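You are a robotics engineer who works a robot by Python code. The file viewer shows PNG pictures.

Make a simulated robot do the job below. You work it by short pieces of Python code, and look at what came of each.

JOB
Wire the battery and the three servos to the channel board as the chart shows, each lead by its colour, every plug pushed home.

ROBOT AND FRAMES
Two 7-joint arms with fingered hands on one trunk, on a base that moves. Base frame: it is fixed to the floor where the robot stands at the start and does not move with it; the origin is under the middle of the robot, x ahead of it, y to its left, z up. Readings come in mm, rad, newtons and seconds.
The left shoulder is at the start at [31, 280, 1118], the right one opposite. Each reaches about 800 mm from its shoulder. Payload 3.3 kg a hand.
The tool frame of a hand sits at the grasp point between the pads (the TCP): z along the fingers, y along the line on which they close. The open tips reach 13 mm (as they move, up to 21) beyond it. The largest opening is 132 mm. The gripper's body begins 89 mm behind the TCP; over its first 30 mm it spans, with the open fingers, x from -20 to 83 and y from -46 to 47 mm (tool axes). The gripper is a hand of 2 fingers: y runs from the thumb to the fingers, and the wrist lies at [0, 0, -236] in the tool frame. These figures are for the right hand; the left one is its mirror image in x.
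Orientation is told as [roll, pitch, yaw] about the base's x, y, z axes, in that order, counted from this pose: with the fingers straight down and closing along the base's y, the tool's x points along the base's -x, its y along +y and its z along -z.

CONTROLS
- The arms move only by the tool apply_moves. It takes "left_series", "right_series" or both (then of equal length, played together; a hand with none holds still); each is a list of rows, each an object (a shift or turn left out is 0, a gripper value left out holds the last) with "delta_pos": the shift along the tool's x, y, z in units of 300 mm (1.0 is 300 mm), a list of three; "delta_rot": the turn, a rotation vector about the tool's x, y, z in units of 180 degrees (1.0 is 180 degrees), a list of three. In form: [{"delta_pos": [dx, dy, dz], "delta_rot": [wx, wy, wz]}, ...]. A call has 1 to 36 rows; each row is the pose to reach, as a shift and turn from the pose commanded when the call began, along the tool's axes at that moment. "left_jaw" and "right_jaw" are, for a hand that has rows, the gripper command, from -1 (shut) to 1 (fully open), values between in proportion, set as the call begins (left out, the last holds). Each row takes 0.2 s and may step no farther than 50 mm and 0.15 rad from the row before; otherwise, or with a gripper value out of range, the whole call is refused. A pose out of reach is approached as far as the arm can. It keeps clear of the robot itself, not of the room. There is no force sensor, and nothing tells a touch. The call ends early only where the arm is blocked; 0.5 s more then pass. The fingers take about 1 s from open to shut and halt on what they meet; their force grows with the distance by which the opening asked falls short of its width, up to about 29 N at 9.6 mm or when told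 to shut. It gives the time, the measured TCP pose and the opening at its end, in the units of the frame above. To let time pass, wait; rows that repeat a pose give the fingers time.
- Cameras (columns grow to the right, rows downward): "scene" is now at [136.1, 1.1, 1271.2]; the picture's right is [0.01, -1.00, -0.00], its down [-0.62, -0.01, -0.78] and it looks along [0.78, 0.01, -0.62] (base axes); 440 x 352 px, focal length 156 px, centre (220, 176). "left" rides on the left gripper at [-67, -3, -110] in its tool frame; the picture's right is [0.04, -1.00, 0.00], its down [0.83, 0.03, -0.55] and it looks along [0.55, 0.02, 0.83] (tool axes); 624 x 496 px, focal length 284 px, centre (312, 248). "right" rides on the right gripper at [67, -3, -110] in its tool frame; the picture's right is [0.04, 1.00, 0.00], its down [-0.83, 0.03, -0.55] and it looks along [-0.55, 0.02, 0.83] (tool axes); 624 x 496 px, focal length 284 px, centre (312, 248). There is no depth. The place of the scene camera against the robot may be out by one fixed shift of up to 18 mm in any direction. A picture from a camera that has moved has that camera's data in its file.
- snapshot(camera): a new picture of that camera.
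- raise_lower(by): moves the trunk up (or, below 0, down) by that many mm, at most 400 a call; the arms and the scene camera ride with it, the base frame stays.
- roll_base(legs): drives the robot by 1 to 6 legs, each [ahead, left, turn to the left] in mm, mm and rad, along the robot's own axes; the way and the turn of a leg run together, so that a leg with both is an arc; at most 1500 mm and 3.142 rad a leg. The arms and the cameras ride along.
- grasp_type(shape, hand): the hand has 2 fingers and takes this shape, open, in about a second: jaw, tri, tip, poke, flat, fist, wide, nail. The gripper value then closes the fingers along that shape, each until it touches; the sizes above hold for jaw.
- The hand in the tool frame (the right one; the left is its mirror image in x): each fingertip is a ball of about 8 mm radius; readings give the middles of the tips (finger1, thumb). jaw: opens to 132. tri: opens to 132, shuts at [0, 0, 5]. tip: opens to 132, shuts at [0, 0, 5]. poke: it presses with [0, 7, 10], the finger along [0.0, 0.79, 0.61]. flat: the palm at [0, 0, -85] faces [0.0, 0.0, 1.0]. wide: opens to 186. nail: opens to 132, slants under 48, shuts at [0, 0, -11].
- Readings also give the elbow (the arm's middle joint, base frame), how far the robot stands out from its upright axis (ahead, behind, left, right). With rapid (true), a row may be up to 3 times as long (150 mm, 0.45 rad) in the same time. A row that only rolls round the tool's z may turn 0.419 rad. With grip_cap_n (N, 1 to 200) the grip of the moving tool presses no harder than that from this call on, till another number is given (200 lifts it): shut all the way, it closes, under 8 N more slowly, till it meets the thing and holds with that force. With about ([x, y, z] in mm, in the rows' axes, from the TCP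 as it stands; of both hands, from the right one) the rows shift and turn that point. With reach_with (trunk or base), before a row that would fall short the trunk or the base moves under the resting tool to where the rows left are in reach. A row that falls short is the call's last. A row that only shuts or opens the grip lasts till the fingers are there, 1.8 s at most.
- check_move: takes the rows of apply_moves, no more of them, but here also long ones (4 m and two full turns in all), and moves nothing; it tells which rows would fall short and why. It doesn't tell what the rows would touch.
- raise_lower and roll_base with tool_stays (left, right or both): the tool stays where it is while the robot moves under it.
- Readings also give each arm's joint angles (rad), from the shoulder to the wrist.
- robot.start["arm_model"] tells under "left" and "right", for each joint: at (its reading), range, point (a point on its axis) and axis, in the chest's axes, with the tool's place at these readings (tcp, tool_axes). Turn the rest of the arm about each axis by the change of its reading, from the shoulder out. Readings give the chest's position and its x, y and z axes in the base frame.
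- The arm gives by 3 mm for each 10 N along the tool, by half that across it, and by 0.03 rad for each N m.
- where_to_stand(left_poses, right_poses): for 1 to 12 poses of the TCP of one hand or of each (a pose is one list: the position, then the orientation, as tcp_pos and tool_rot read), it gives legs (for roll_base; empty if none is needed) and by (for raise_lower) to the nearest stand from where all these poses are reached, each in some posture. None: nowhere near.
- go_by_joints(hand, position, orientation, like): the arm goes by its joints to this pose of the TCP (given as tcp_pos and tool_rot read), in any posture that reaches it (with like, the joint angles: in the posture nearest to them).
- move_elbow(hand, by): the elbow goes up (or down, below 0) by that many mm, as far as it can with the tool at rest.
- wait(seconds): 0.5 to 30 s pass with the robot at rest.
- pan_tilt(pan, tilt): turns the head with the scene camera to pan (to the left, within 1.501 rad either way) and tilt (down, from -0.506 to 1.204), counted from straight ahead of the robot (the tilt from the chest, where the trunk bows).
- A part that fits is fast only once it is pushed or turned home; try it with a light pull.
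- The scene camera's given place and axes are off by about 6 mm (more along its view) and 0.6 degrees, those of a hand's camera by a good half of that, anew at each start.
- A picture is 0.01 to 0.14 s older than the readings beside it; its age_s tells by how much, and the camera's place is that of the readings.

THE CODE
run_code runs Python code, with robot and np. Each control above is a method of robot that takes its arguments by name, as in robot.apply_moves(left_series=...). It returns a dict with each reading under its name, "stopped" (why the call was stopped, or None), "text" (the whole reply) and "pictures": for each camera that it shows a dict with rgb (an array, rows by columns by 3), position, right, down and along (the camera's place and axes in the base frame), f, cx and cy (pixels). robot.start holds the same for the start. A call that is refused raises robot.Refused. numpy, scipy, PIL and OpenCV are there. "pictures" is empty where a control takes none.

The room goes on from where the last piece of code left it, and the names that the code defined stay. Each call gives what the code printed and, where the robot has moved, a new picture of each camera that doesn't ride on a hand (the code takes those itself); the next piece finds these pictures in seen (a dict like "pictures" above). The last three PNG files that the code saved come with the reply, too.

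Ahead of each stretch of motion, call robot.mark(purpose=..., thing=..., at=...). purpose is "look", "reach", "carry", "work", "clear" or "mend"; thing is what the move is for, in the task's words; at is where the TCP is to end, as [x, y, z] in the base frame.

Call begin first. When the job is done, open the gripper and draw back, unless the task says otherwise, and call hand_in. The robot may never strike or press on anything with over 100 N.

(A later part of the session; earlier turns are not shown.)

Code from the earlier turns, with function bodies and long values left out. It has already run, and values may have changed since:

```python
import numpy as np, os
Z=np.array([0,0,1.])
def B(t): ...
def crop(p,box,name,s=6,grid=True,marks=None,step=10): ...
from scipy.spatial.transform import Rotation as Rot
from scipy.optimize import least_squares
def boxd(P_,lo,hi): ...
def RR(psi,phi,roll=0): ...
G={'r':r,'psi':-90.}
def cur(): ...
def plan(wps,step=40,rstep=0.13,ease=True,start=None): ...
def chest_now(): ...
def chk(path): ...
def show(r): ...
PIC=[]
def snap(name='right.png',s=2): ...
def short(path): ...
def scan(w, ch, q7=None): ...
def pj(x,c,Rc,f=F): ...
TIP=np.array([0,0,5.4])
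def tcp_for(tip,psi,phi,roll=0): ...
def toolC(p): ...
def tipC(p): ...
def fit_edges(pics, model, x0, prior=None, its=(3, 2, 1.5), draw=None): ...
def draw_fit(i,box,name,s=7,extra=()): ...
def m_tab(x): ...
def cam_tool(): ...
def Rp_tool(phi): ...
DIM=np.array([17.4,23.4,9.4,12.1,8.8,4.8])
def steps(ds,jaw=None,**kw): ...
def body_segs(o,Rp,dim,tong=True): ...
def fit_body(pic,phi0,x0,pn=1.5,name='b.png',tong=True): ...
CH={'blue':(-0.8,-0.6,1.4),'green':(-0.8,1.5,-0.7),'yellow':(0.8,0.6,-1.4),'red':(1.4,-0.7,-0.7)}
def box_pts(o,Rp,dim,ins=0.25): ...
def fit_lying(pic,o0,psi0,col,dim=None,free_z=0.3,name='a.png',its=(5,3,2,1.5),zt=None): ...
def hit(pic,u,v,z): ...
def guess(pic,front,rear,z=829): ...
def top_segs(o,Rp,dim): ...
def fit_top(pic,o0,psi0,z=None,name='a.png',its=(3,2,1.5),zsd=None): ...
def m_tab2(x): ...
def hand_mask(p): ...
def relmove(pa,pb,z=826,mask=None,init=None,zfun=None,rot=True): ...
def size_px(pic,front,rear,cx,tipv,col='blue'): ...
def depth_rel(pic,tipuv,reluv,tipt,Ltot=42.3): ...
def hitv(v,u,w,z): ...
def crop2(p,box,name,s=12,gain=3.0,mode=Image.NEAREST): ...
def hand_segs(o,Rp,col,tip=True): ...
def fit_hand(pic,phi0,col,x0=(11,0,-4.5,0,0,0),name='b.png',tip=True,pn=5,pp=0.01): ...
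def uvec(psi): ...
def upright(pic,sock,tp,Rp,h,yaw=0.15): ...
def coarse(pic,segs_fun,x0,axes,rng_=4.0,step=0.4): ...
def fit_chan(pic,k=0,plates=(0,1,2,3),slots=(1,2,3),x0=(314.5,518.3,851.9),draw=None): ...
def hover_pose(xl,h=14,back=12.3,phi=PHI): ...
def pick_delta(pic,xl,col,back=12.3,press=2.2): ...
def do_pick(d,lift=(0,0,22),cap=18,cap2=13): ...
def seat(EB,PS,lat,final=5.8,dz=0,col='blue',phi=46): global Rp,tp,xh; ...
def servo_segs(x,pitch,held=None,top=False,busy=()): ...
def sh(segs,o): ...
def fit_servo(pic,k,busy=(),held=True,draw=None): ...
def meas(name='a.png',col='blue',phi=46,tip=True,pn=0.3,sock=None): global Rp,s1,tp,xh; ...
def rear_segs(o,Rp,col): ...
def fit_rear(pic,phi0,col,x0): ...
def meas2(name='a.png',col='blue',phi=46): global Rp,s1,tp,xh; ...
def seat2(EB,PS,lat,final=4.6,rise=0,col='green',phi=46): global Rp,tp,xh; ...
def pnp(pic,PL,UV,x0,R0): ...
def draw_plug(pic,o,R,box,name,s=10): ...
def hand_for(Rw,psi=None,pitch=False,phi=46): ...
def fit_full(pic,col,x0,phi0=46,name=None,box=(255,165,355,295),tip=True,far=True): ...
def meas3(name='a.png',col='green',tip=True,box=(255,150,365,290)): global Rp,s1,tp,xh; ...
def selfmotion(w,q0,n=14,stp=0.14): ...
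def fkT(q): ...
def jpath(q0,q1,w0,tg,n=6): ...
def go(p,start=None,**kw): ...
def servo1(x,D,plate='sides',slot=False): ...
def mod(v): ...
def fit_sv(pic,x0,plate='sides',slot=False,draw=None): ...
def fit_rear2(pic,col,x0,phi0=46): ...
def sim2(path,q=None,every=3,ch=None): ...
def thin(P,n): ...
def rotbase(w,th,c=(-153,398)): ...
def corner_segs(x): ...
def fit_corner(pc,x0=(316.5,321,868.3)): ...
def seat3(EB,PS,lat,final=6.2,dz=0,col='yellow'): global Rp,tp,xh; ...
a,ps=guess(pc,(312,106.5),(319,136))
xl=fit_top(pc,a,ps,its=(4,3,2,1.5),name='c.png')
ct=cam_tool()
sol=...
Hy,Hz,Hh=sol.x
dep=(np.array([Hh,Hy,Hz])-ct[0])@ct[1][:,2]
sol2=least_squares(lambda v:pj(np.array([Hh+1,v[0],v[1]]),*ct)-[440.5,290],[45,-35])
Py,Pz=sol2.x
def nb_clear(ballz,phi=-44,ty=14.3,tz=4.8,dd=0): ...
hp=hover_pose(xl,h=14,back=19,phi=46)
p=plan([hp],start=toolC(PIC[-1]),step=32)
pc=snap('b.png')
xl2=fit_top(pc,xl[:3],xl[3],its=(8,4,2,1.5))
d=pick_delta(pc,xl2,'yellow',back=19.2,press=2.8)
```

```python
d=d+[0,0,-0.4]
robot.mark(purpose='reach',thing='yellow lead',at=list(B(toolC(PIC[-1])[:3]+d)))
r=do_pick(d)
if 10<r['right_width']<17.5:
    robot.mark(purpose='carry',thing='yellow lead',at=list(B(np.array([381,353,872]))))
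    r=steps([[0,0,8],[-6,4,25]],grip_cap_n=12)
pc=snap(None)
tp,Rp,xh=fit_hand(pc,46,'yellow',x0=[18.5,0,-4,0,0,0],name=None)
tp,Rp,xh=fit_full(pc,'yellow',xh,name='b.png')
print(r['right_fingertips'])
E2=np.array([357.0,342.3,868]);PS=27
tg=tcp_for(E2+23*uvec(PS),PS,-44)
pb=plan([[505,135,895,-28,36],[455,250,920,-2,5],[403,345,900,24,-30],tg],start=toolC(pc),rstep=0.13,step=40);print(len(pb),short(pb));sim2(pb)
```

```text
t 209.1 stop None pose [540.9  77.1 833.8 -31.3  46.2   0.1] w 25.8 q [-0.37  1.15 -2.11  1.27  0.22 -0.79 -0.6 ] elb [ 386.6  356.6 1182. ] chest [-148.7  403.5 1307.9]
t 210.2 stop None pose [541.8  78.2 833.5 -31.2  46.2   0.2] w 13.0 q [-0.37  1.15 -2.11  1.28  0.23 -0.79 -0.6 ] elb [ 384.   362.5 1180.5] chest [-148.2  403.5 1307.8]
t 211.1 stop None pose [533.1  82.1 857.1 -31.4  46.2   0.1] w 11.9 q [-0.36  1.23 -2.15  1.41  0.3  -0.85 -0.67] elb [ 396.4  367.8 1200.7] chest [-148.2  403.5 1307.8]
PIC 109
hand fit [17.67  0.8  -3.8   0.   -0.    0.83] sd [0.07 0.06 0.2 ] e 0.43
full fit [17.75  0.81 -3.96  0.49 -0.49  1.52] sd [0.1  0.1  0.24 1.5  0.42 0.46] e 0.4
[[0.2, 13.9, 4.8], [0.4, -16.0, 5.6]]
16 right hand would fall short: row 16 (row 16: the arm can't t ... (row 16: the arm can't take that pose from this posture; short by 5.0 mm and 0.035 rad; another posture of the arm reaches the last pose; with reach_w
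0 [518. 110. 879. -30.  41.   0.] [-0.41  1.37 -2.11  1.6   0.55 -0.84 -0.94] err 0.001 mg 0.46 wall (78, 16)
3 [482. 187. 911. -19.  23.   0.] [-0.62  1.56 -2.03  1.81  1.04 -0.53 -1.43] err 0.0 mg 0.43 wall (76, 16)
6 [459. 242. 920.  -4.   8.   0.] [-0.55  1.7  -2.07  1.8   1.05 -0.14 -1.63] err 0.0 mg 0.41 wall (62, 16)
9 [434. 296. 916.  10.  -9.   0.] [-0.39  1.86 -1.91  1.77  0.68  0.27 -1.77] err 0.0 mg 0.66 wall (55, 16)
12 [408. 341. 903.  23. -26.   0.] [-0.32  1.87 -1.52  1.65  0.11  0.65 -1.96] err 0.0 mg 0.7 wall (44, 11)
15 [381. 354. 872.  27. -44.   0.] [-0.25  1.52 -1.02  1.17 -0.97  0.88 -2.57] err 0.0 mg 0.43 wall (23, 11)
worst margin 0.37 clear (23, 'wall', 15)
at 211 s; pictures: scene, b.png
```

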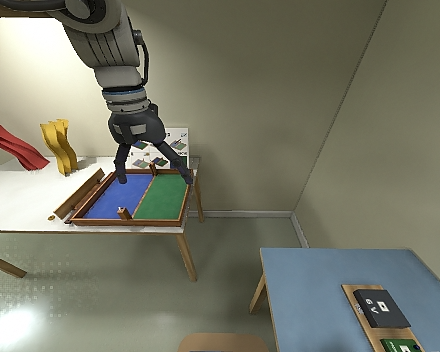

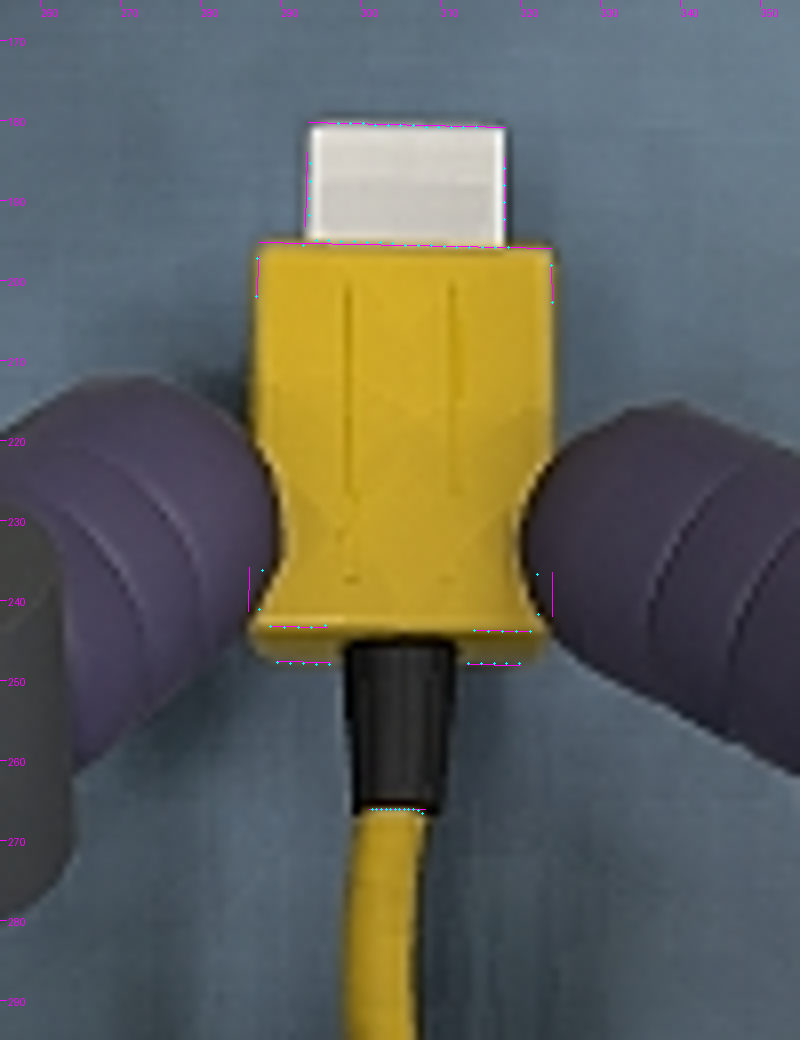

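```python
pc=PIC[-1];cands={}
for PS_ in (27,24):
  tg_=tcp_for(E2+23*uvec(PS_),PS_,-44)
  for nm,wps in dict(a=[[505,135,895,-28,36],[455,250,925,-2,8],[425,312,925,12,-10],[400,354,897,PS_,-32]],
                     b=[[505,135,895,-28,36],[460,260,925,5,15],[428,340,915,PS_,-8],[398,358,892,PS_,-34]],
                     c=[[500,140,900,-30,30],[445,250,925,-15,-5],[405,320,905,8,-34]]).items():
    pb=plan(wps+[tg_],start=toolC(pc),rstep=0.13,step=40);cands[(PS_,nm)]=pb
    tail=np.array([tcp_for(E2+10*uvec(PS_)-[0,0,4],PS_,-44),tcp_for(E2+5*uvec(PS_)-[0,0,4],PS_,-44),[378,360,885,PS_-2,-44,0],[365,400,905,14,-44,0],[345,435,905,5,-44,0],[319,450,890,0,-44,0]])
    print(PS_,nm,len(pb),short(np.vstack([pb,tail])))
```

```text
27 a 16 right hand would fall short: row 16 (row 16: the arm can't t ... (row 16: the arm can't take that pose from this posture; short by 5.0 mm and 0.035 rad; another posture of the arm reaches the last pose; with reach_w
27 b 17 every row is in reach
27 c 16 every row is in reach
24 a 16 every row is in reach
24 b 17 every row is in reach
24 c 16 every row is in reach
at 211 s; pictures: scene
```

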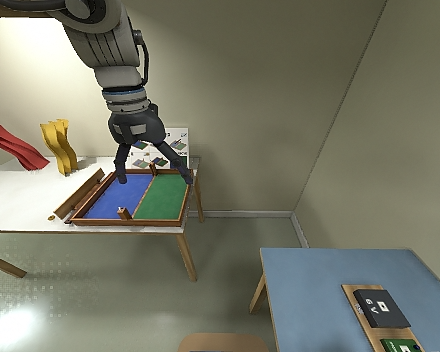

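```python
PS=25;tg=tcp_for(E2+23*uvec(PS),PS,-44)
pb=plan([[505,135,895,-28,36],[460,260,925,5,15],[428,340,915,PS,-8],[398,358,892,PS,-34],tg],start=toolC(PIC[-1]),rstep=0.13,step=40)
sim2(pb,every=0)
robot.mark(purpose='carry',thing='yellow lead',at=list(B(tg[:3])))
r=go(pb)
pc=snap('b.png')
tp,Rp,xh=fit_full(pc,'yellow',xh)
xs=fit_corner(pc);E3=np.r_[(xs+[40.8,20.2,0])[:2],863];print(E3,(E3-tipC(pc))@uvec(PS),(E3-tipC(pc))@uvec(PS+90),tipC(pc)-xs)
```

```text
worst margin 0.28 clear (20, 'wall', 16)
t 215.7 stop None pose [387.  354.5 877.9  24.8 -42.3  -0. ] w 13.7 q [-0.81  1.67 -0.77  1.33 -0.4   0.97 -2.19] elb [ 420.9  444.1 1296.9] chest [-148.1  406.  1304.7]
PIC 110
full fit [18.17  0.02 -3.1  -0.84 -4.1   1.31] sd [0.1  0.09 0.23 1.52 0.54 0.33] e 0.4
[315.01 321.22 868.18] [0.15 0.18 0.12] 0.44440354476628535
[355.81 341.42 863.  ] -27.37107333642825 0.05176807756231967 [65.63 31.72  4.99]
at 216 s; pictures: scene, b.png, a.png
```

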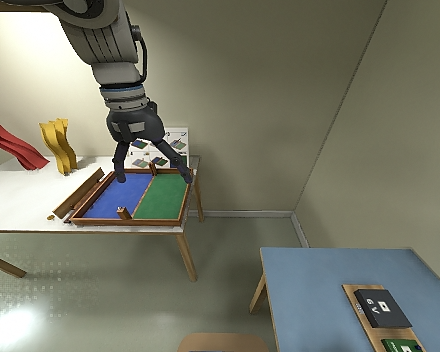

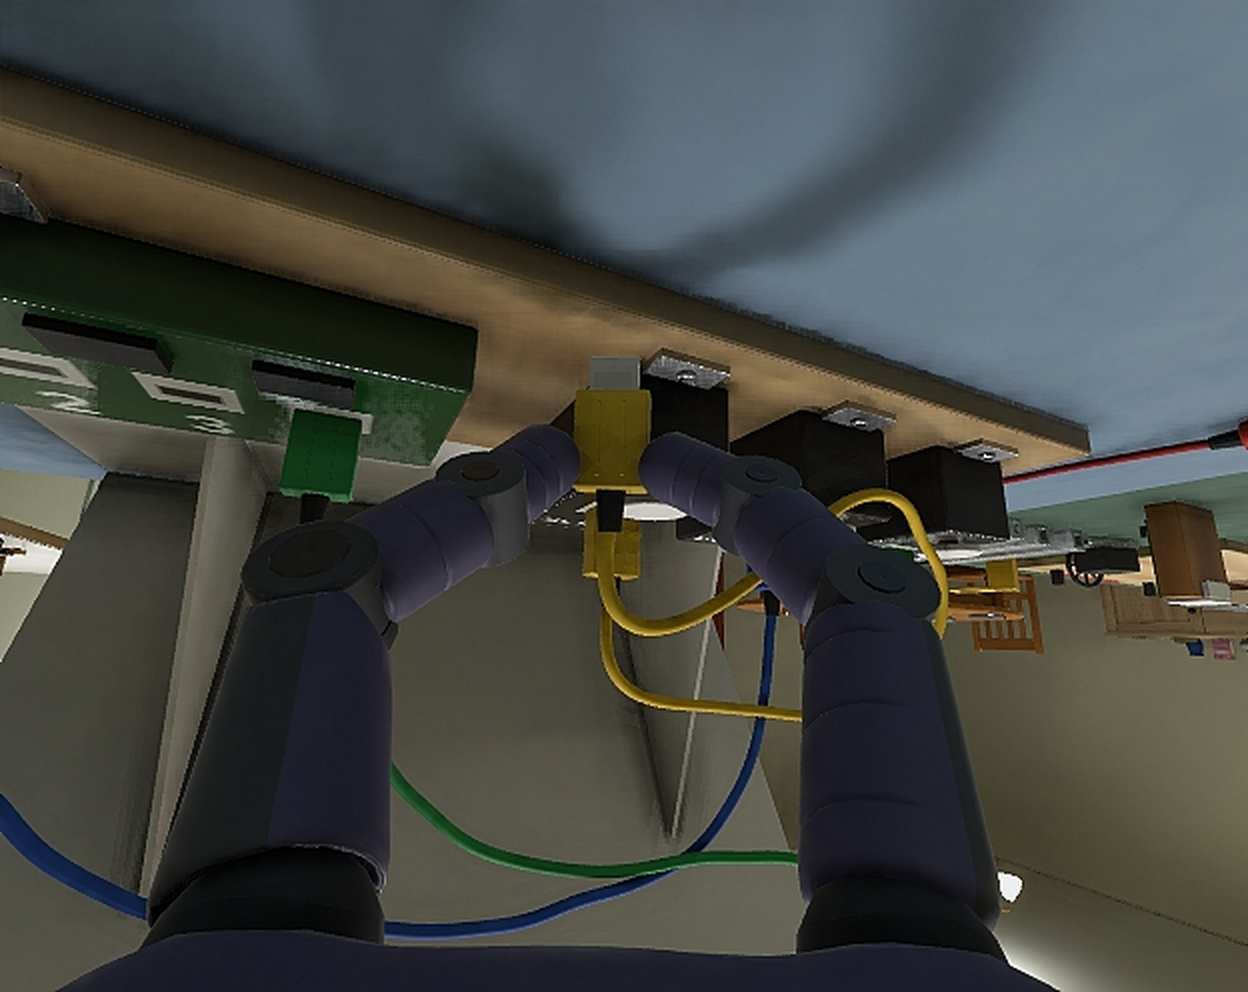

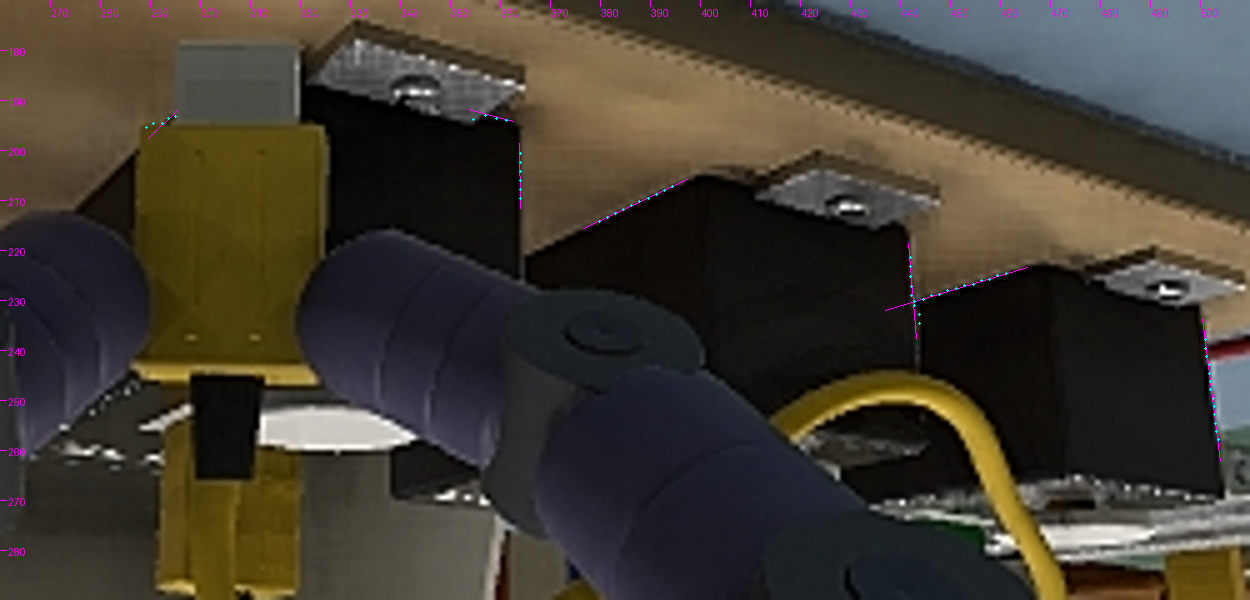

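```python
pc=PIC[-1];w0=toolC(pc);print(pc['r']['text'][:400]);print(w0)
t=chk(np.array([cur()]));print(t);print(B(tipC(pc)))
u=uvec(PS);zb=xs[2]-4.8
def at(dist,z): return tcp_for(np.r_[(E3+dist*u)[:2],z],PS,-44)
P=np.array([at(20,zb+4),at(14,zb),at(10.5,zb),at(8.2,zb),at(6.0,zb)]);print(P.round(1));print(chk(P));sim2(P,every=1)
for q_,el in selfmotion(w0,G['r']['right_joint angles'],n=8,stp=0.2): print(q_.round(2),el.round())
```

```text
clock: 215.7
left_tcp_pos: [12.3, 566.2, 1236.0]
left_tool_rot: [0.001, 0.001, 1.772]
left_width: 132.1
left_shape: jaw
left_fingertips: [[1.0, 73.4, 5.7], [-0.3, -74.5, 4.0]]
left_joint angles: [2.409, 0.182, -1.95, 1.492, -1.47, 0.826, -1.948]
left_elbow: [-108.2, 383.4, 1512.9]
right_tcp_pos: [775.6, 285.0, 877.9]
right_tool_rot: [0.0, -0.739, -2.51]
right_width: 13.7
right_shape: jaw
right_fin
[383.96 354.47 877.15  24.79 -42.49   0.08]
every row is in reach
right fingertips at the last pose, as now bent (base frame): [[781.0, 272.0, 873.0], [763.0, 297.0, 873.0]]
[769.68 282.22 873.17]
[[377.3 351.5 871.3  25.  -44.    0. ]
 [371.9 348.9 867.3  25.  -44.    0. ]
 [368.7 347.4 867.3  25.  -44.    0. ]
 [366.6 346.5 867.3  25.  -44.    0. ]
 [364.7 345.5 867.3  25.  -44.    0. ]]
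every row is in reach
right fingertips at the last pose, as now bent (base frame): [[760.0, 259.0, 862.0], [743.0, 283.0, 862.0]]
0 [377. 351. 871.  25. -44.   0.] [-0.81  1.57 -0.58  1.25 -0.77  0.93 -2.42] err 0.001 mg 0.35 wall (24, 11)
1 [372. 349. 867.  25. -44.   0.] [-0.69  1.56 -0.71  1.28 -0.72  0.91 -2.39] err 0.001 mg 0.46 board (22, 18)
2 [369. 347. 867.  25. -44.   0.] [-0.59  1.58 -0.86  1.31 -0.65  0.91 -2.34] err 0.001 mg 0.56 board (20, 18)
3 [367. 346. 867.  25. -44.   0.] [-0.47  1.59 -0.98  1.33 -0.63  0.9  -2.32] err 0.001 mg 0.68 board (19, 18)
4 [365. 346. 867.  25. -44.   0.] [-0.4   1.59 -1.07  1.34 -0.6   0.9  -2.31] err 0.001 mg 0.69 board (17, 18)
worst margin 0.35 clear (17, 'board', 4)
[ 0.2   1.6  -1.59  1.28 -0.73  0.92 -2.39] [ 424.  427. 1286.]
[ 0.05  1.61 -1.46  1.29 -0.71  0.92 -2.38] [ 424.  429. 1286.]
[-0.09  1.61 -1.33  1.29 -0.69  0.93 -2.36] [ 424.  430. 1287.]
[-0.24  1.61 -1.19  1.3  -0.66  0.93 -2.35] [ 424.  431. 1288.]
[-0.39  1.62 -1.07  1.31 -0.62  0.94 -2.32] [ 424.  433. 1289.]
[-0.53  1.63 -0.95  1.32 -0.57  0.94 -2.29] [ 424.  436. 1291.]
[-0.68  1.65 -0.84  1.33 -0.5   0.95 -2.25] [ 424.  439. 1293.]
[-0.82  1.67 -0.76  1.34 -0.41  0.96 -2.19] [ 424.  444. 1294.]
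[-0.95  1.69 -0.69  1.35 -0.3   0.97 -2.12] [ 423.  450. 1296.]
[-1.06  1.72 -0.65  1.36 -0.17  0.98 -2.04] [ 422.  457. 1296.]
[-1.17  1.74 -0.62  1.36 -0.03  0.98 -1.96] [ 421.  464. 1296.]
[-1.28  1.77 -0.59  1.36  0.11  0.98 -1.87] [ 420.  471. 1293.]
[-1.38  1.79 -0.57  1.35  0.25  0.97 -1.78] [ 419.  478. 1290.]
[-1.48  1.82 -0.55  1.34  0.4   0.96 -1.7 ] [ 418.  484. 1285.]
[-1.58  1.84 -0.54  1.32  0.54  0.95 -1.61] [ 416.  489. 1279.]
at 216 s; pictures: scene
```

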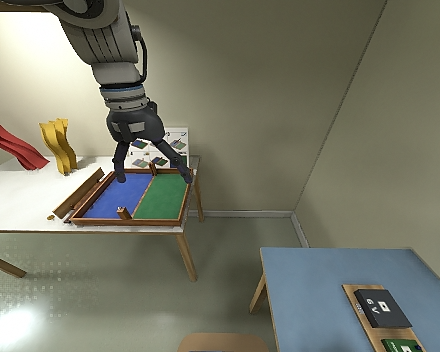

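```python
robot.mark(purpose='carry',thing='yellow lead',at=list(B(at(15,zb)[:3])))
r=go(np.array([at(21,zb+4),at(15,zb+0.5)]))
pc=snap(None)
tp,Rp,xh=fit_full(pc,'yellow',xh)
xs=fit_corner(pc);E3=np.r_[(xs+[40.8,20.2,0])[:2],863];print(E3,(E3-tipC(pc))@uvec(PS),(E3-tipC(pc))@uvec(PS+90),tipC(pc)-xs)
```

```text
t 216.6 stop None pose [376.1 349.9 867.6  24.9 -43.9   0.1] w 13.4 q [-0.72  1.48 -0.53  1.16 -1.    0.86 -2.59] elb [ 416.5  416.9 1262.3] chest [-148.7  404.  1307.8]
PIC 111
full fit [18.4   0.27 -2.91  0.06 -3.95  2.69] sd [0.09 0.1  0.22 1.73 0.45 0.49] e 0.4
[315.9  321.34 868.74] [0.15 0.19 0.1 ] 0.3129321698569996
[356.7  341.54 863.  ] -15.871505022920319 0.5323665992421828 [55.41 26.43 -5.54]
at 217 s; pictures: scene, a.png
```

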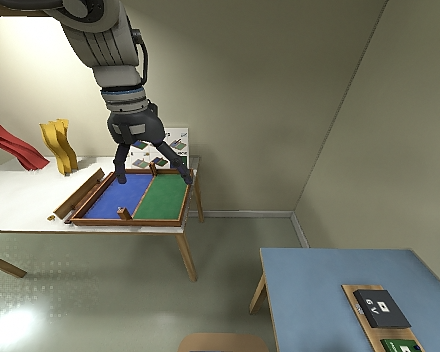

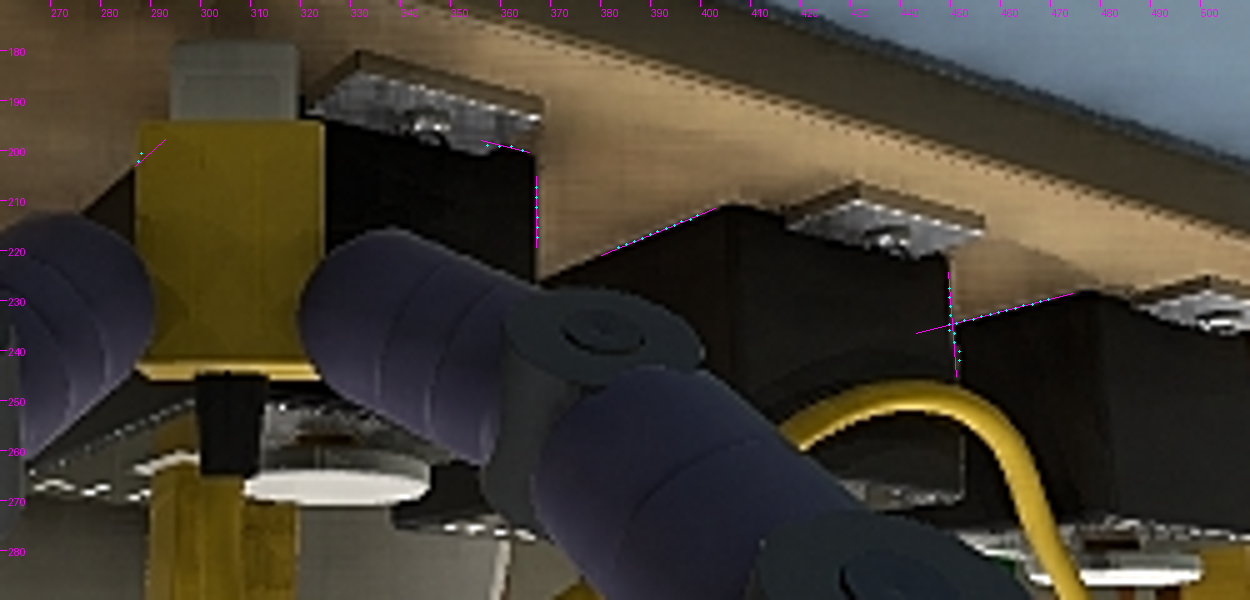

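```python
def seat4(EB,PS,lat,final=6.0,dz=0,col='yellow'):
    global tp,Rp,xh
    u=uvec(PS);lf=uvec(PS+90);dist=(tipC(PIC[-1])-EB)@u;tr=dist-final;off=lat*lf+Z*dz;print('travel',tr)
    robot.mark(purpose='work',thing=col+' lead',at=list(B(toolC(PIC[-1])[:3]-tr*u)))
    r=steps([off-(tr-5.5)*u,off-(tr-2.7)*u,off-tr*u],jaw=0,grip_cap_n=5)
    pc=snap(None);print((tipC(pc)-EB)@u,r['right_fingertips'])
    tp,Rp,xh=fit_hand(pc,46,col,x0=np.r_[xh[0]-0.3,xh[1],-0.5,0,0,xh[5]],name=None)
    tp,Rp,xh=fit_full(pc,col,xh,name='b.png');crop(pc,(235,160,385,310),'a.png',7)
seat4(E3,PS,0.2,final=5.9,dz=0.2)
```

```text
travel 9.971505022920319
t 217.7 stop None pose [368.6 346.7 866.9  25.  -43.9   0.1] w 13.3 q [-1.03  1.48 -0.21  1.23 -0.96  0.83 -2.55] elb [ 417.6  408.4 1269.1] chest [-148.2  404.1 1307.8]
PIC 112
7.601048925828392 [[0.2, 13.9, 4.8], [-0.4, -16.0, 4.9]]
hand fit [18.23  0.81 -0.76  0.   -0.    2.6 ] sd [0.07 0.06 0.19] e 0.4
full fit [18.47  0.84 -1.23  0.44 -0.35  2.68] sd [0.1  0.07 0.22 1.28 0.44 0.4 ] e 0.43
at 218 s; pictures: scene, b.png, a.png
```

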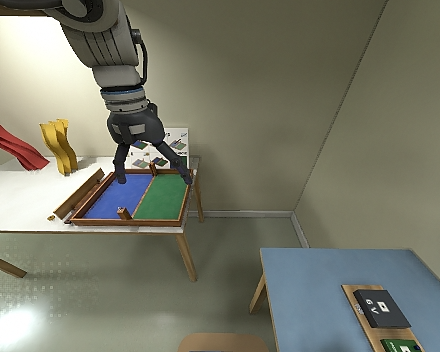

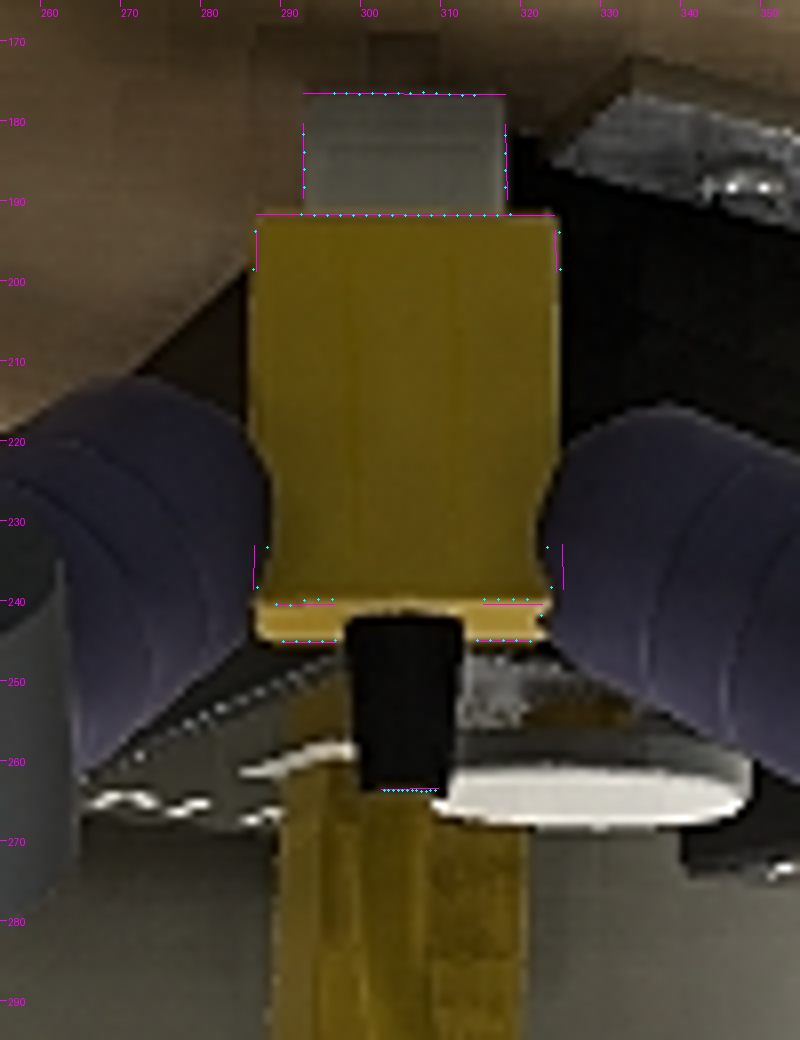

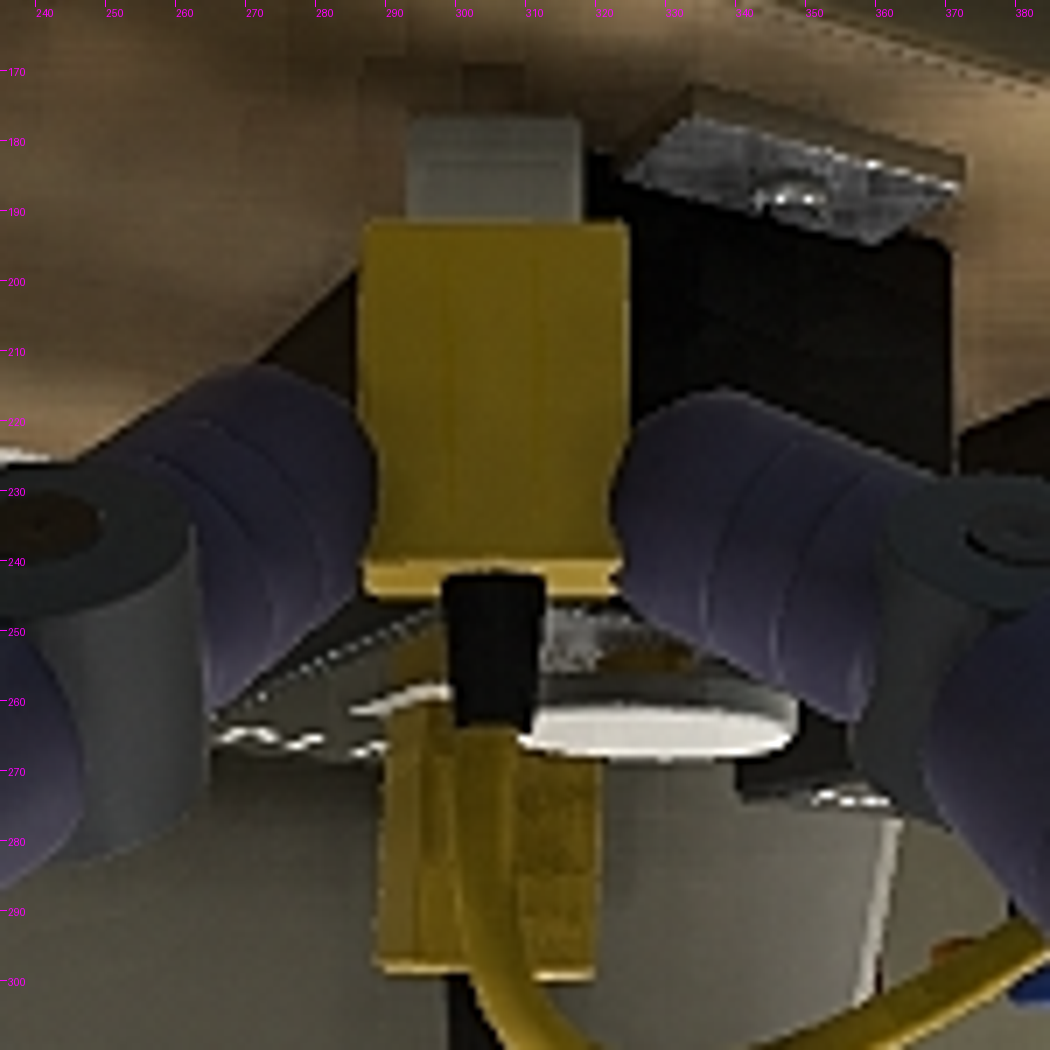

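```python
pc=PIC[-1];w0=toolC(pc);u=uvec(PS)
xh=np.array([18.35,0.82,-0.9,0,-0.2,2.6]);R0p=Rp_tool(46);Rp=R0p@Rot.from_rotvec(np.radians(xh[3:])).as_matrix();tp=TIP+R0p@xh[:3]+Rp[:,0]*8.8
S3=np.array([315.0,450.3,852.2])
tg=upright(pc,S3+[1,2,0],tp,Rp,8,yaw=0.3);print(tg)
p=np.vstack([w0,w0+np.r_[1.0*u,0,0,0],plan([w0+np.r_[10*u+[0,0,9],0,0,0],[378,385,897,17,-44,-1],[362,440,902,5,-44,-2.2],[335,453,897,0.5,-44,-2.6],tg],start=w0,step=32)])
print(len(p),short(p));sim2(p,every=2)
```

```text
[320.73 452.51 891.23   0.3  -44.2   -2.6 ]
8 every row is in reach
0 [367. 347. 867.  25. -44.   0.] [-0.98  1.48 -0.25  1.23 -0.98  0.82 -2.54] err 0.001 mg 0.17 board (19, 18)
2 [377. 362. 886.  23. -44.  -0.] [-1.01  1.46 -0.09  1.15 -1.2   0.82 -2.66] err 0.001 mg 0.14 wall (22, 11)
4 [373. 416. 901.  10. -44.  -2.] [-0.97  1.44  0.06  1.1  -1.34  0.85 -2.51] err 0.0 mg 0.13 wall (12, 10)
6 [334. 453. 897.   0. -44.  -3.] [-1.08  1.25  0.48  1.31 -1.4   0.64 -2.21] err 0.0 mg 0.07 wall (34, 10)
7 [321. 453. 891.   0. -44.  -3.] [-1.1   1.22  0.5   1.38 -1.35  0.61 -2.15] err 0.0 mg 0.05 board (33, 18)
worst margin 0.05 clear (12, 'wall', 3)
at 218 s; pictures: scene
```

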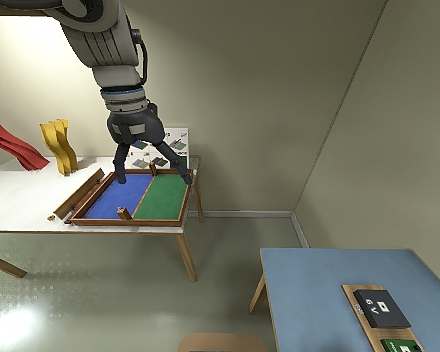

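```python
q0=np.array(G['r']['right_joint angles'])
wb=np.array([376,356,890,20,-43,-0.5])
qb=sim2(np.array([w0,wb]),every=1)
for q_,el in selfmotion(wb,qb,n=14,stp=0.2)[::2]: print(q_.round(2),el.round())
print()
for nm,wps in dict(a=[[376,356,890,18,-41,-0.5],[372,385,905,5,-36,-1],[358,435,905,0,-38,-2.2],[335,453,898,0.3,-43,-2.6]],
                   b=[[376,352,890,14,-42,-0.5],[372,375,905,-3,-38,-1],[358,430,905,-4,-40,-2.2],[335,453,898,0,-43,-2.6]],
                   c=[[376,356,890,20,-38,-0.5],[372,385,905,8,-28,-1],[358,435,908,2,-32,-2.2],[335,453,900,0.3,-41,-2.6]]).items():
    p=np.vstack([w0,w0+np.r_[1.0*u,0,0,0],plan([w0+np.r_[9*u+[0,0,8],0,0,0]]+wps+[tg],start=w0,step=32)]);cands[nm]=p
    print(nm,len(p),short(np.vstack([p,tg-[0,0,14,0,0,0]])));print(sim2(p,every=0))
```

```text
0 [367. 347. 867.  25. -44.   0.] [-0.98  1.48 -0.25  1.23 -0.98  0.82 -2.54] err 0.001 mg 0.17 board (19, 18)
1 [376. 356. 890.  20. -43.  -0.] [-1.12  1.36  0.19  1.11 -1.36  0.71 -2.73] err 0.0 mg 0.03 wall (13, 10)
worst margin 0.03 clear (13, 'wall', 1)
[-0.27  1.1   0.97  0.03 -2.   -0.95 -3.2 ] [ 402.  408. 1195.]
[-0.35  1.06  0.83  0.25 -2.05 -0.68 -3.11] [ 396.  398. 1185.]
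[-0.46  1.06  0.68  0.46 -2.02 -0.4  -3.07] [ 395.  385. 1184.]
[-0.58  1.09  0.52  0.63 -1.94 -0.11 -3.04] [ 397.  376. 1192.]
[-0.7   1.15  0.37  0.78 -1.82  0.17 -3.  ] [ 402.  372. 1207.]
[-0.84  1.23  0.24  0.92 -1.67  0.43 -2.92] [ 409.  374. 1227.]
[-1.01  1.32  0.18  1.05 -1.47  0.63 -2.8 ] [ 415.  380. 1248.]
[-1.24  1.39  0.23  1.16 -1.26  0.77 -2.66] [ 420.  389. 1267.]
[-1.52  1.44  0.38  1.23 -1.08  0.84 -2.55] [ 422.  397. 1279.]
[-1.82  1.47  0.58  1.27 -0.95  0.88 -2.47] [ 423.  404. 1287.]
[-2.11  1.49  0.82  1.3  -0.85  0.91 -2.4 ] [ 424.  409. 1293.]
[-2.41  1.49  1.07  1.32 -0.77  0.93 -2.35] [ 424.  414. 1297.]
[-2.71  1.49  1.31  1.34 -0.68  0.94 -2.3 ] [ 424.  418. 1300.]
[-3.    1.49  1.56  1.35 -0.6   0.95 -2.24] [ 424.  423. 1303.]

a 9 right hand would fall short: row 4, 5, 6, 7 (row 4: joint 1, ... (row 4: joint 1, 5 at its end (1 is at the shoulder); short by 8.0 mm and 0.087 rad; another posture of the arm reaches the last pose; with reach_with
worst margin 0.0 clear (2, 'wall', 4)
[-1.1   1.22  0.5   1.38 -1.36  0.61 -2.15]
b 11 right hand would fall short: row 5, 6, 7, 8, 9 (row 5: joint ... (row 5: joint 1, 5 at its end (1 is at the shoulder); short by 6.0 mm and 0.087 rad; another posture of the arm reaches the last pose; with reach_with
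worst margin 0.0 clear (-7, 'wall', 5)
[-1.1   1.22  0.5   1.38 -1.36  0.61 -2.15]
c 10 right hand would fall short: row 4, 5, 6, 7, 8 (row 4: joint ... (row 4: joint 1, 5 at its end (1 is at the shoulder); short by 10.0 mm and 0.122 rad; another posture of the arm reaches the last pose; with reach_wit
worst margin 0.0 clear (11, 'wall', 3)
[-1.1   1.22  0.5   1.38 -1.36  0.61 -2.15]
at 218 s; pictures: scene
```

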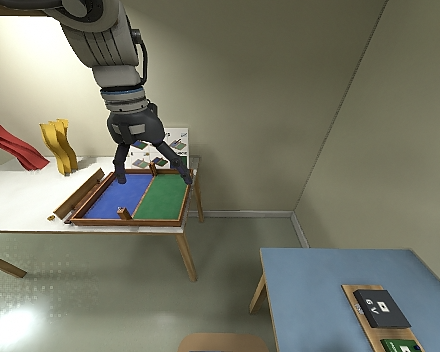

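```python
for wt in (w0, w0+np.r_[6*u,0,0,0], w0+np.r_[8*u+[0,0,-2],0,-2,0],w0+np.r_[8*u+[0,0,0],3,0,0]):
    print(wt.round(1))
    for q_,el in selfmotion(wt,q0,n=10,stp=0.2)[::2]: print('  ',q_.round(2),el.round())
s=scan(tg[:5],chest_now());print(s)
```

```text
[366.8 346.7 867.1  25.  -43.9   0.1]
   [-1.65  1.82 -0.38  1.35  0.38  0.93 -1.71] [ 416.  482. 1275.]
   [-1.48  1.76 -0.37  1.37  0.08  0.95 -1.89] [ 420.  468. 1284.]
   [-1.32  1.68 -0.36  1.36 -0.23  0.95 -2.08] [ 422.  451. 1287.]
   [-1.17  1.61 -0.34  1.33 -0.53  0.92 -2.26] [ 423.  434. 1283.]
   [-1.05  1.53 -0.3   1.28 -0.81  0.87 -2.44] [ 422.  418. 1273.]
   [-0.92  1.44 -0.24  1.19 -1.09  0.79 -2.62] [ 420.  403. 1258.]
   [-0.81  1.34 -0.15  1.07 -1.35  0.65 -2.79] [ 414.  391. 1238.]
   [-0.71  1.24 -0.02  0.94 -1.57  0.46 -2.94] [ 407.  382. 1217.]
   [-0.62  1.15  0.15  0.8  -1.73  0.22 -3.04] [ 400.  379. 1198.]
   [-0.52  1.08  0.33  0.65 -1.85 -0.04 -3.1 ] [ 393.  381. 1182.]
[372.3 349.2 867.1  25.  -43.9   0.1]
   [ 0.37  1.56 -1.79  1.27 -0.7   0.92 -2.37] [ 423.  428. 1275.]
   [ 0.09  1.56 -1.5   1.27 -0.71  0.92 -2.38] [ 423.  427. 1275.]
   [-0.18  1.55 -1.22  1.26 -0.73  0.91 -2.39] [ 423.  426. 1274.]
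   [-0.46  1.55 -0.93  1.25 -0.76  0.91 -2.41] [ 422.  425. 1273.]
   [-0.69  1.52 -0.64  1.23 -0.85  0.89 -2.47] [ 422.  421. 1269.]
   [-0.77  1.46 -0.43  1.16 -1.06  0.83 -2.61] [ 420.  410. 1257.]
   [-0.7   1.37 -0.3   1.05 -1.32  0.71 -2.79] [ 415.  399. 1238.]
   [-0.62  1.27 -0.16  0.9  -1.54  0.53 -2.95] [ 409.  392. 1218.]
   [-0.54  1.19 -0.    0.75 -1.71  0.3  -3.07] [ 402.  390. 1199.]
   [-0.45  1.12  0.17  0.59 -1.82  0.04 -3.15] [ 396.  393. 1185.]
[374.1 350.1 865.1  25.  -45.9   0.1]
   [ 0.73  1.5  -2.2   1.2  -0.67  1.   -2.37] [ 421.  438. 1264.]
   [ 0.48  1.5  -1.91  1.18 -0.75  0.99 -2.42] [ 420.  436. 1261.]
   [ 0.23  1.49 -1.61  1.16 -0.83  0.97 -2.48] [ 420.  433. 1258.]
   [-0.01  1.48 -1.32  1.12 -0.94  0.95 -2.56] [ 419.  429. 1252.]
   [-0.2   1.44 -1.05  1.06 -1.09  0.91 -2.67] [ 417.  424. 1243.]
   [-0.28  1.37 -0.83  0.94 -1.31  0.83 -2.84] [ 413.  419. 1227.]
   [-0.26  1.29 -0.68  0.77 -1.52  0.7  -3.02] [ 407.  418. 1207.]
   [-0.16  1.21 -0.61  0.55 -1.69  0.53 -3.19] [ 399.  426. 1187.]
   [-0.    1.16 -0.75  0.35 -1.75  0.51 -3.33] [ 391.  442. 1173.]
   [ 0.13  1.12 -1.05  0.26 -1.76  0.68 -3.4 ] [ 383.  455. 1162.]
[374.1 350.1 867.1  28.  -43.9   0.1]
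   [ 0.48  1.55 -1.86  1.26 -0.78  0.89 -2.45] [ 422.  431. 1273.]
   [ 0.21  1.54 -1.57  1.26 -0.81  0.88 -2.46] [ 422.  430. 1272.]
   [-0.07  1.54 -1.28  1.25 -0.84  0.87 -2.48] [ 422.  428. 1270.]
   [-0.33  1.53 -0.98  1.23 -0.89  0.86 -2.51] [ 422.  426. 1268.]
   [-0.56  1.5  -0.69  1.2  -0.99  0.83 -2.58] [ 421.  420. 1263.]
   [-0.65  1.43 -0.46  1.12 -1.19  0.75 -2.72] [ 418.  410. 1249.]
   [-0.62  1.34 -0.28  1.   -1.43  0.61 -2.88] [ 413.  400. 1230.]
   [-0.56  1.24 -0.11  0.86 -1.62  0.41 -3.01] [ 406.  394. 1210.]
   [-0.49  1.16  0.07  0.71 -1.77  0.16 -3.11] [ 399.  393. 1193.]
   [-0.41  1.1   0.25  0.55 -1.87 -0.12 -3.17] [ 394.  397. 1180.]
(array([ 0.27,  1.71, -1.63,  1.59, -0.25,  0.89, -1.63]), np.float64(0.85))
at 218 s; pictures: none, as the robot has not moved
```

```python
pbk=np.array([w0,w0+np.r_[1.5*u,0,0,0],w0+np.r_[11*u+[0,0,1],1,0,0],w0+np.r_[20*u+[0,0,6],3,0,0]])
print(short(pbk));qb=sim2(pbk,every=1)
SM=selfmotion(pbk[-1],qb,n=12,stp=0.2)
for q_,el in SM[::2]: print('  ',q_.round(2),el.round())
p=plan([[382,385,897,19,-43,-1],[362,440,902,5,-44,-2.2],[335,453,897,0.5,-44,-2.6],tg],start=pbk[-1],step=32)
for k in (2,5,8):
    print(SM[k][0].round(2));print(sim2(p,q=SM[k][0],every=0))
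print(short(np.vstack([pbk,p,tg-[0,0,14,0,0,0]])))
```

```text
every row is in reach
0 [367. 347. 867.  25. -44.   0.] [-0.98  1.48 -0.25  1.23 -0.98  0.82 -2.54] err 0.001 mg 0.17 board (19, 18)
1 [368. 347. 867.  25. -44.   0.] [-0.96  1.51 -0.35  1.25 -0.86  0.86 -2.47] err 0.0 mg 0.19 board (20, 18)
2 [377. 351. 868.  26. -44.   0.] [-0.52  1.5  -0.75  1.18 -0.95  0.88 -2.55] err 0.0 mg 0.45 wall (26, 11)
3 [385. 355. 873.  28. -44.   0.] [-0.27  1.49 -0.96  1.13 -1.07  0.86 -2.66] err 0.001 mg 0.35 wall (20, 11)
worst margin 0.17 clear (19, 'board', 0)
   [ 1.17  1.53 -2.57  1.22 -0.78  0.94 -2.45] [ 422.  439. 1274.]
   [ 0.9   1.53 -2.27  1.21 -0.82  0.93 -2.48] [ 422.  437. 1272.]
   [ 0.63  1.53 -1.98  1.2  -0.86  0.92 -2.51] [ 422.  435. 1270.]
   [ 0.36  1.53 -1.69  1.19 -0.9   0.91 -2.54] [ 422.  433. 1269.]
   [ 0.1   1.52 -1.4   1.17 -0.95  0.9  -2.57] [ 421.  431. 1266.]
   [-0.16  1.51 -1.1   1.14 -1.02  0.88 -2.62] [ 421.  428. 1262.]
   [-0.36  1.47 -0.82  1.09 -1.15  0.84 -2.71] [ 419.  423. 1254.]
   [-0.43  1.4  -0.59  0.98 -1.36  0.73 -2.86] [ 416.  416. 1238.]
   [-0.41  1.31 -0.42  0.83 -1.56  0.57 -3.02] [ 410.  412. 1218.]
   [-0.35  1.23 -0.25  0.65 -1.72  0.35 -3.15] [ 404.  413. 1200.]
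   [-0.25  1.17 -0.11  0.46 -1.82  0.09 -3.26] [ 398.  420. 1187.]
   [-0.1   1.14 -0.08  0.23 -1.85 -0.11 -3.37] [ 395.  438. 1181.]
[ 0.9   1.53 -2.27  1.21 -0.82  0.93 -2.48]
worst margin 0.47 clear (16, 'wall', 1)
[ 0.51  1.7  -1.77  1.57 -0.44  0.88 -1.68]
[ 0.49  1.53 -1.84  1.19 -0.88  0.92 -2.52]
worst margin 0.57 clear (16, 'wall', 1)
[ 0.35  1.7  -1.64  1.57 -0.37  0.89 -1.65]
[ 0.1   1.52 -1.4   1.17 -0.95  0.9  -2.57]
worst margin 0.62 clear (16, 'wall', 1)
[ 0.16  1.71 -1.5   1.58 -0.3   0.89 -1.61]
every row is in reach
at 218 s; pictures: scene
```

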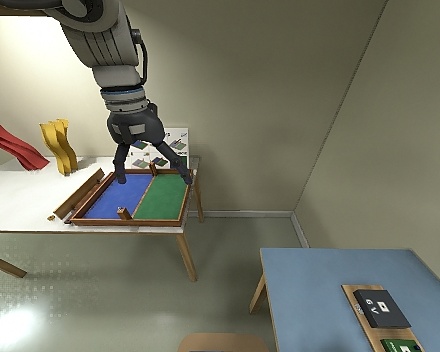

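```python
robot.mark(purpose='carry',thing='yellow lead',at=list(B(tg[:3])))
r=go(pbk,jaw=0,grip_cap_n=16)
pc=snap(None);tp,Rp,xh=fit_full(pc,'yellow',xh,name='b.png')
p=plan([[382,385,897,19,-43,-1],[362,440,902,5,-44,-2.2],[335,453,897,0.5,-44,-2.6],tg],start=toolC(pc),step=32)
print(short(np.vstack([p,tg-[0,0,14,0,0,0]])));sim2(p,every=1)
```

```text
t 219.1 stop None pose [385.2 355.8 872.9  27.6 -43.8   0.1] w 12.0 q [-0.41  1.46 -0.74  1.06 -1.19  0.83 -2.75] elb [ 414.8  421.3 1253.9] chest [-148.5  404.  1307.9]
PIC 113
full fit [18.42  0.97 -0.86  4.87 -1.37  3.67] sd [0.11 0.08 0.24 1.28 0.53 0.3 ] e 0.53
every row is in reach
0 [383. 374. 892.  22. -43.  -1.] [-0.97  1.46 -0.06  1.12 -1.27  0.8  -2.67] err 0.0 mg 0.18 wall (17, 10)
1 [380. 397. 899.  16. -43.  -1.] [-0.98  1.45  0.04  1.1  -1.33  0.82 -2.6 ] err 0.0 mg 0.13 wall (12, 10)
2 [372. 423. 901.  10. -44.  -2.] [-0.98  1.44  0.09  1.11 -1.34  0.84 -2.48] err 0.0 mg 0.13 wall (13, 10)
3 [357. 444. 902.   4. -44.  -2.] [-1.03  1.36  0.31  1.17 -1.39  0.76 -2.36] err 0.0 mg 0.07 wall (18, 10)
4 [333. 453. 896.   0. -44.  -3.] [-1.07  1.25  0.48  1.31 -1.4   0.63 -2.21] err 0.0 mg 0.06 wall (35, 10)
5 [321. 453. 891.   0. -44.  -3.] [-1.1   1.22  0.49  1.38 -1.35  0.62 -2.15] err 0.0 mg 0.05 board (33, 18)
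worst margin 0.05 clear (12, 'wall', 1)
at 219 s; pictures: scene, b.png
```

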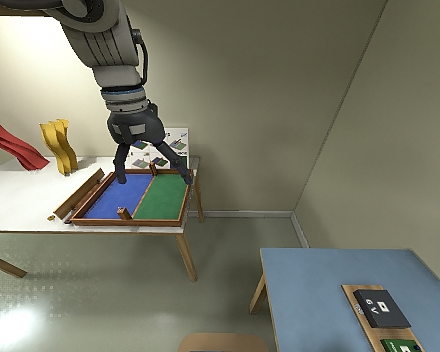

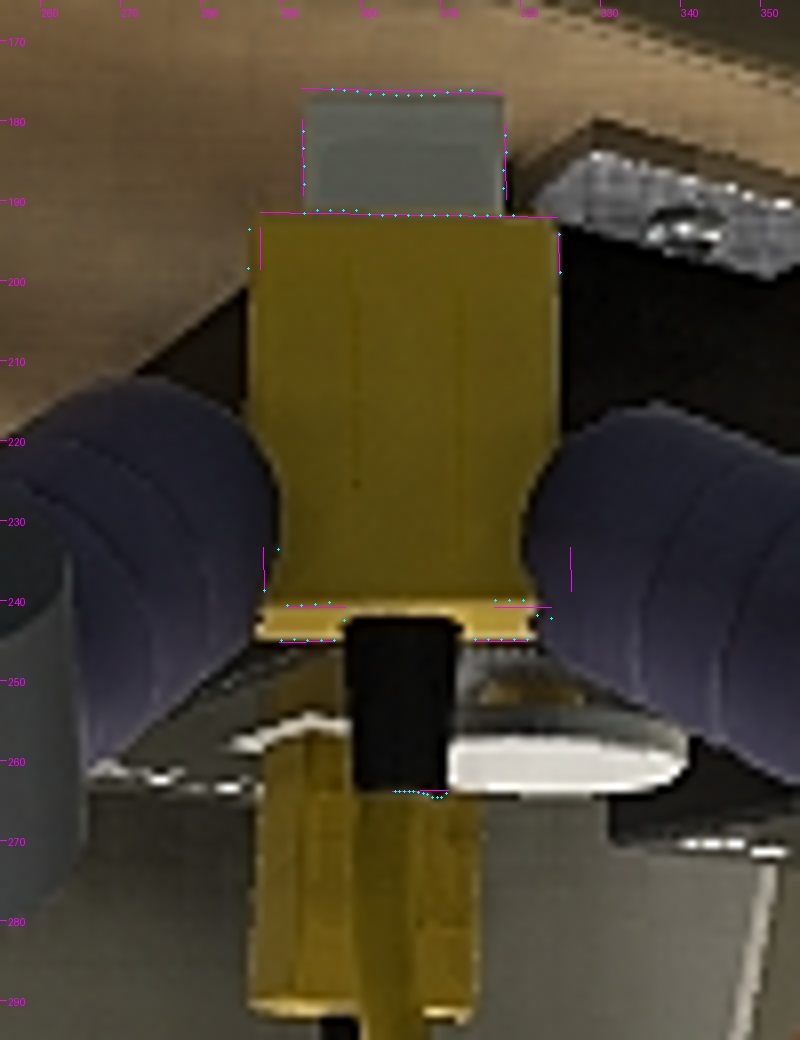

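```python
r=robot.move_elbow(hand='right',by=16);G['r']=r;show(r)
pc=snap(None)
p=plan([[382,385,897,19,-43,-1],[362,440,902,5,-44,-2.2],[335,453,897,0.5,-44,-2.6],tg],start=toolC(pc),step=32)
print(short(np.vstack([p,tg-[0,0,14,0,0,0]])));sim2(p,every=1)
def segs_rearpinch(o,Rp,col,tip=True,tongue=True):
    W,L,Tk,tw,tl,tt=DIM;f=lambda a,s,n:o+Rp@np.array([a,s,n]);h=Tk/2-0.4;S=[]
    for sg in(1,-1):
        S.append((f(-1,sg*W/2,h),f(-9,sg*W/2,h),dict(trim=0.05,n=6)))
        if tongue: S.append((f(tl-2 if tip else 4.5,sg*tw/2,tt/2),f(2,sg*tw/2,tt/2),{}))
        S.append((f(-23.4,sg*6.3,4.7),f(-23.4,sg*4.0,4.7),dict(trim=0.02,n=4,rad=1.5)))
        S.append((f(-23.4,sg*6.3,-4.8),f(-23.4,sg*4.0,-4.8),dict(trim=0.02,n=4,rad=1.5)))
        S.append((f(-26.5,sg*RL[0],0),f(-32.5,sg*RL[1],0),dict(trim=0.05,n=5,rad=2)))
    S.append((f(0,W/2,h),f(0,-W/2,h),dict(trim=0.15)))
    if tip: S.append((f(tl,tw/2,2.3),f(tl,-tw/2,2.3),dict(n=12)))
    S.append((f(-33.5,1.4,2.5),f(-33.5,-1.4,2.5),dict(chan=CH[col],trim=0.05,n=10)))
    return S
RL=[3.05,2.6]
def fit_rp(pic,col,x0,name='b.png',tip=True,tongue=True,pn=3,pt=2,pp=4,box=(255,155,355,285)):
    R0p=Rp_tool(46);x0=np.array(x0,float)
    def pose(x): return TIP+R0p@x[:3],R0p@Rot.from_rotvec(np.radians(x[3:6])).as_matrix()
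    x,sd,e=fit_edges([(pic,cam_tool())],lambda x:[segs_rearpinch(*pose(x),col,tip,tongue)],x0,prior=lambda x:np.r_[(x[2]-x0[2])/pn,(x[3]-x0[3])/pt,(x[4]-x0[4])/pp],its=(3,2,1.5,1.5))
    if name: draw_fit(0,box,name,8)
    o,Rp=pose(x);print('rp fit',x,'sd',sd,'e',round(e,2));return o+Rp[:,0]*DIM[4],Rp,x
fit_rp(PIC[102],'yellow',[14,0.6,0.6,0,0,2.2],name=None)
fit_rp(PIC[112],'yellow',[18.35,0.82,-0.9,0,-0.2,2.6],name=None)
tp,Rp,xh=fit_rp(pc,'yellow',[18.35,0.82,-0.9,0,-0.2,2.6])
```

```text
t 220.1 stop None pose [384.8 356.2 873.2  27.7 -43.9   0. ] w 12.0 q [-0.14  1.51 -1.14  1.14 -0.99  0.9  -2.61] elb [ 417.3  429.3 1267. ] chest [-148.8  404.7 1309.3]
PIC 114
every row is in reach
0 [383. 375. 892.  22. -43.  -1.] [-0.23  1.62 -1.12  1.28 -0.77  0.96 -2.34] err 0.0 mg 0.66 wall (18, 11)
1 [380. 398. 899.  16. -43.  -1.] [-0.2   1.65 -1.15  1.31 -0.68  1.01 -2.17] err 0.001 mg 0.79 wall (15, 11)
2 [372. 423. 901.  10. -44.  -2.] [-0.13  1.67 -1.19  1.34 -0.59  1.04 -1.99] err 0.001 mg 0.88 wall (18, 11)
3 [357. 444. 902.   4. -44.  -2.] [-0.03  1.69 -1.31  1.42 -0.41  1.02 -1.76] err 0.0 mg 0.87 wall (29, 11)
4 [333. 453. 896.   0. -44.  -3.] [ 0.04  1.71 -1.4   1.54 -0.28  0.94 -1.61] err 0.0 mg 0.85 board (38, 18)
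5 [321. 453. 891.   0. -44.  -3.] [ 0.04  1.7  -1.42  1.57 -0.25  0.9  -1.59] err 0.0 mg 0.86 board (33, 18)
worst margin 0.66 clear (15, 'wall', 1)
rp fit [14.06  0.7   1.07 -0.27 -0.99  2.59] sd [0.09 0.1  0.21 1.2  0.48 0.24] e 0.29
rp fit [18.25  0.84 -0.76 -0.11  0.56  2.32] sd [0.13 0.07 0.29 1.12 0.53 0.18] e 0.3
rp fit [17.88  0.84  0.67 -0.65  0.87  1.84] sd [0.15 0.09 0.3  1.1  0.55 0.19] e 0.31
at 220 s; pictures: scene, b.png
```

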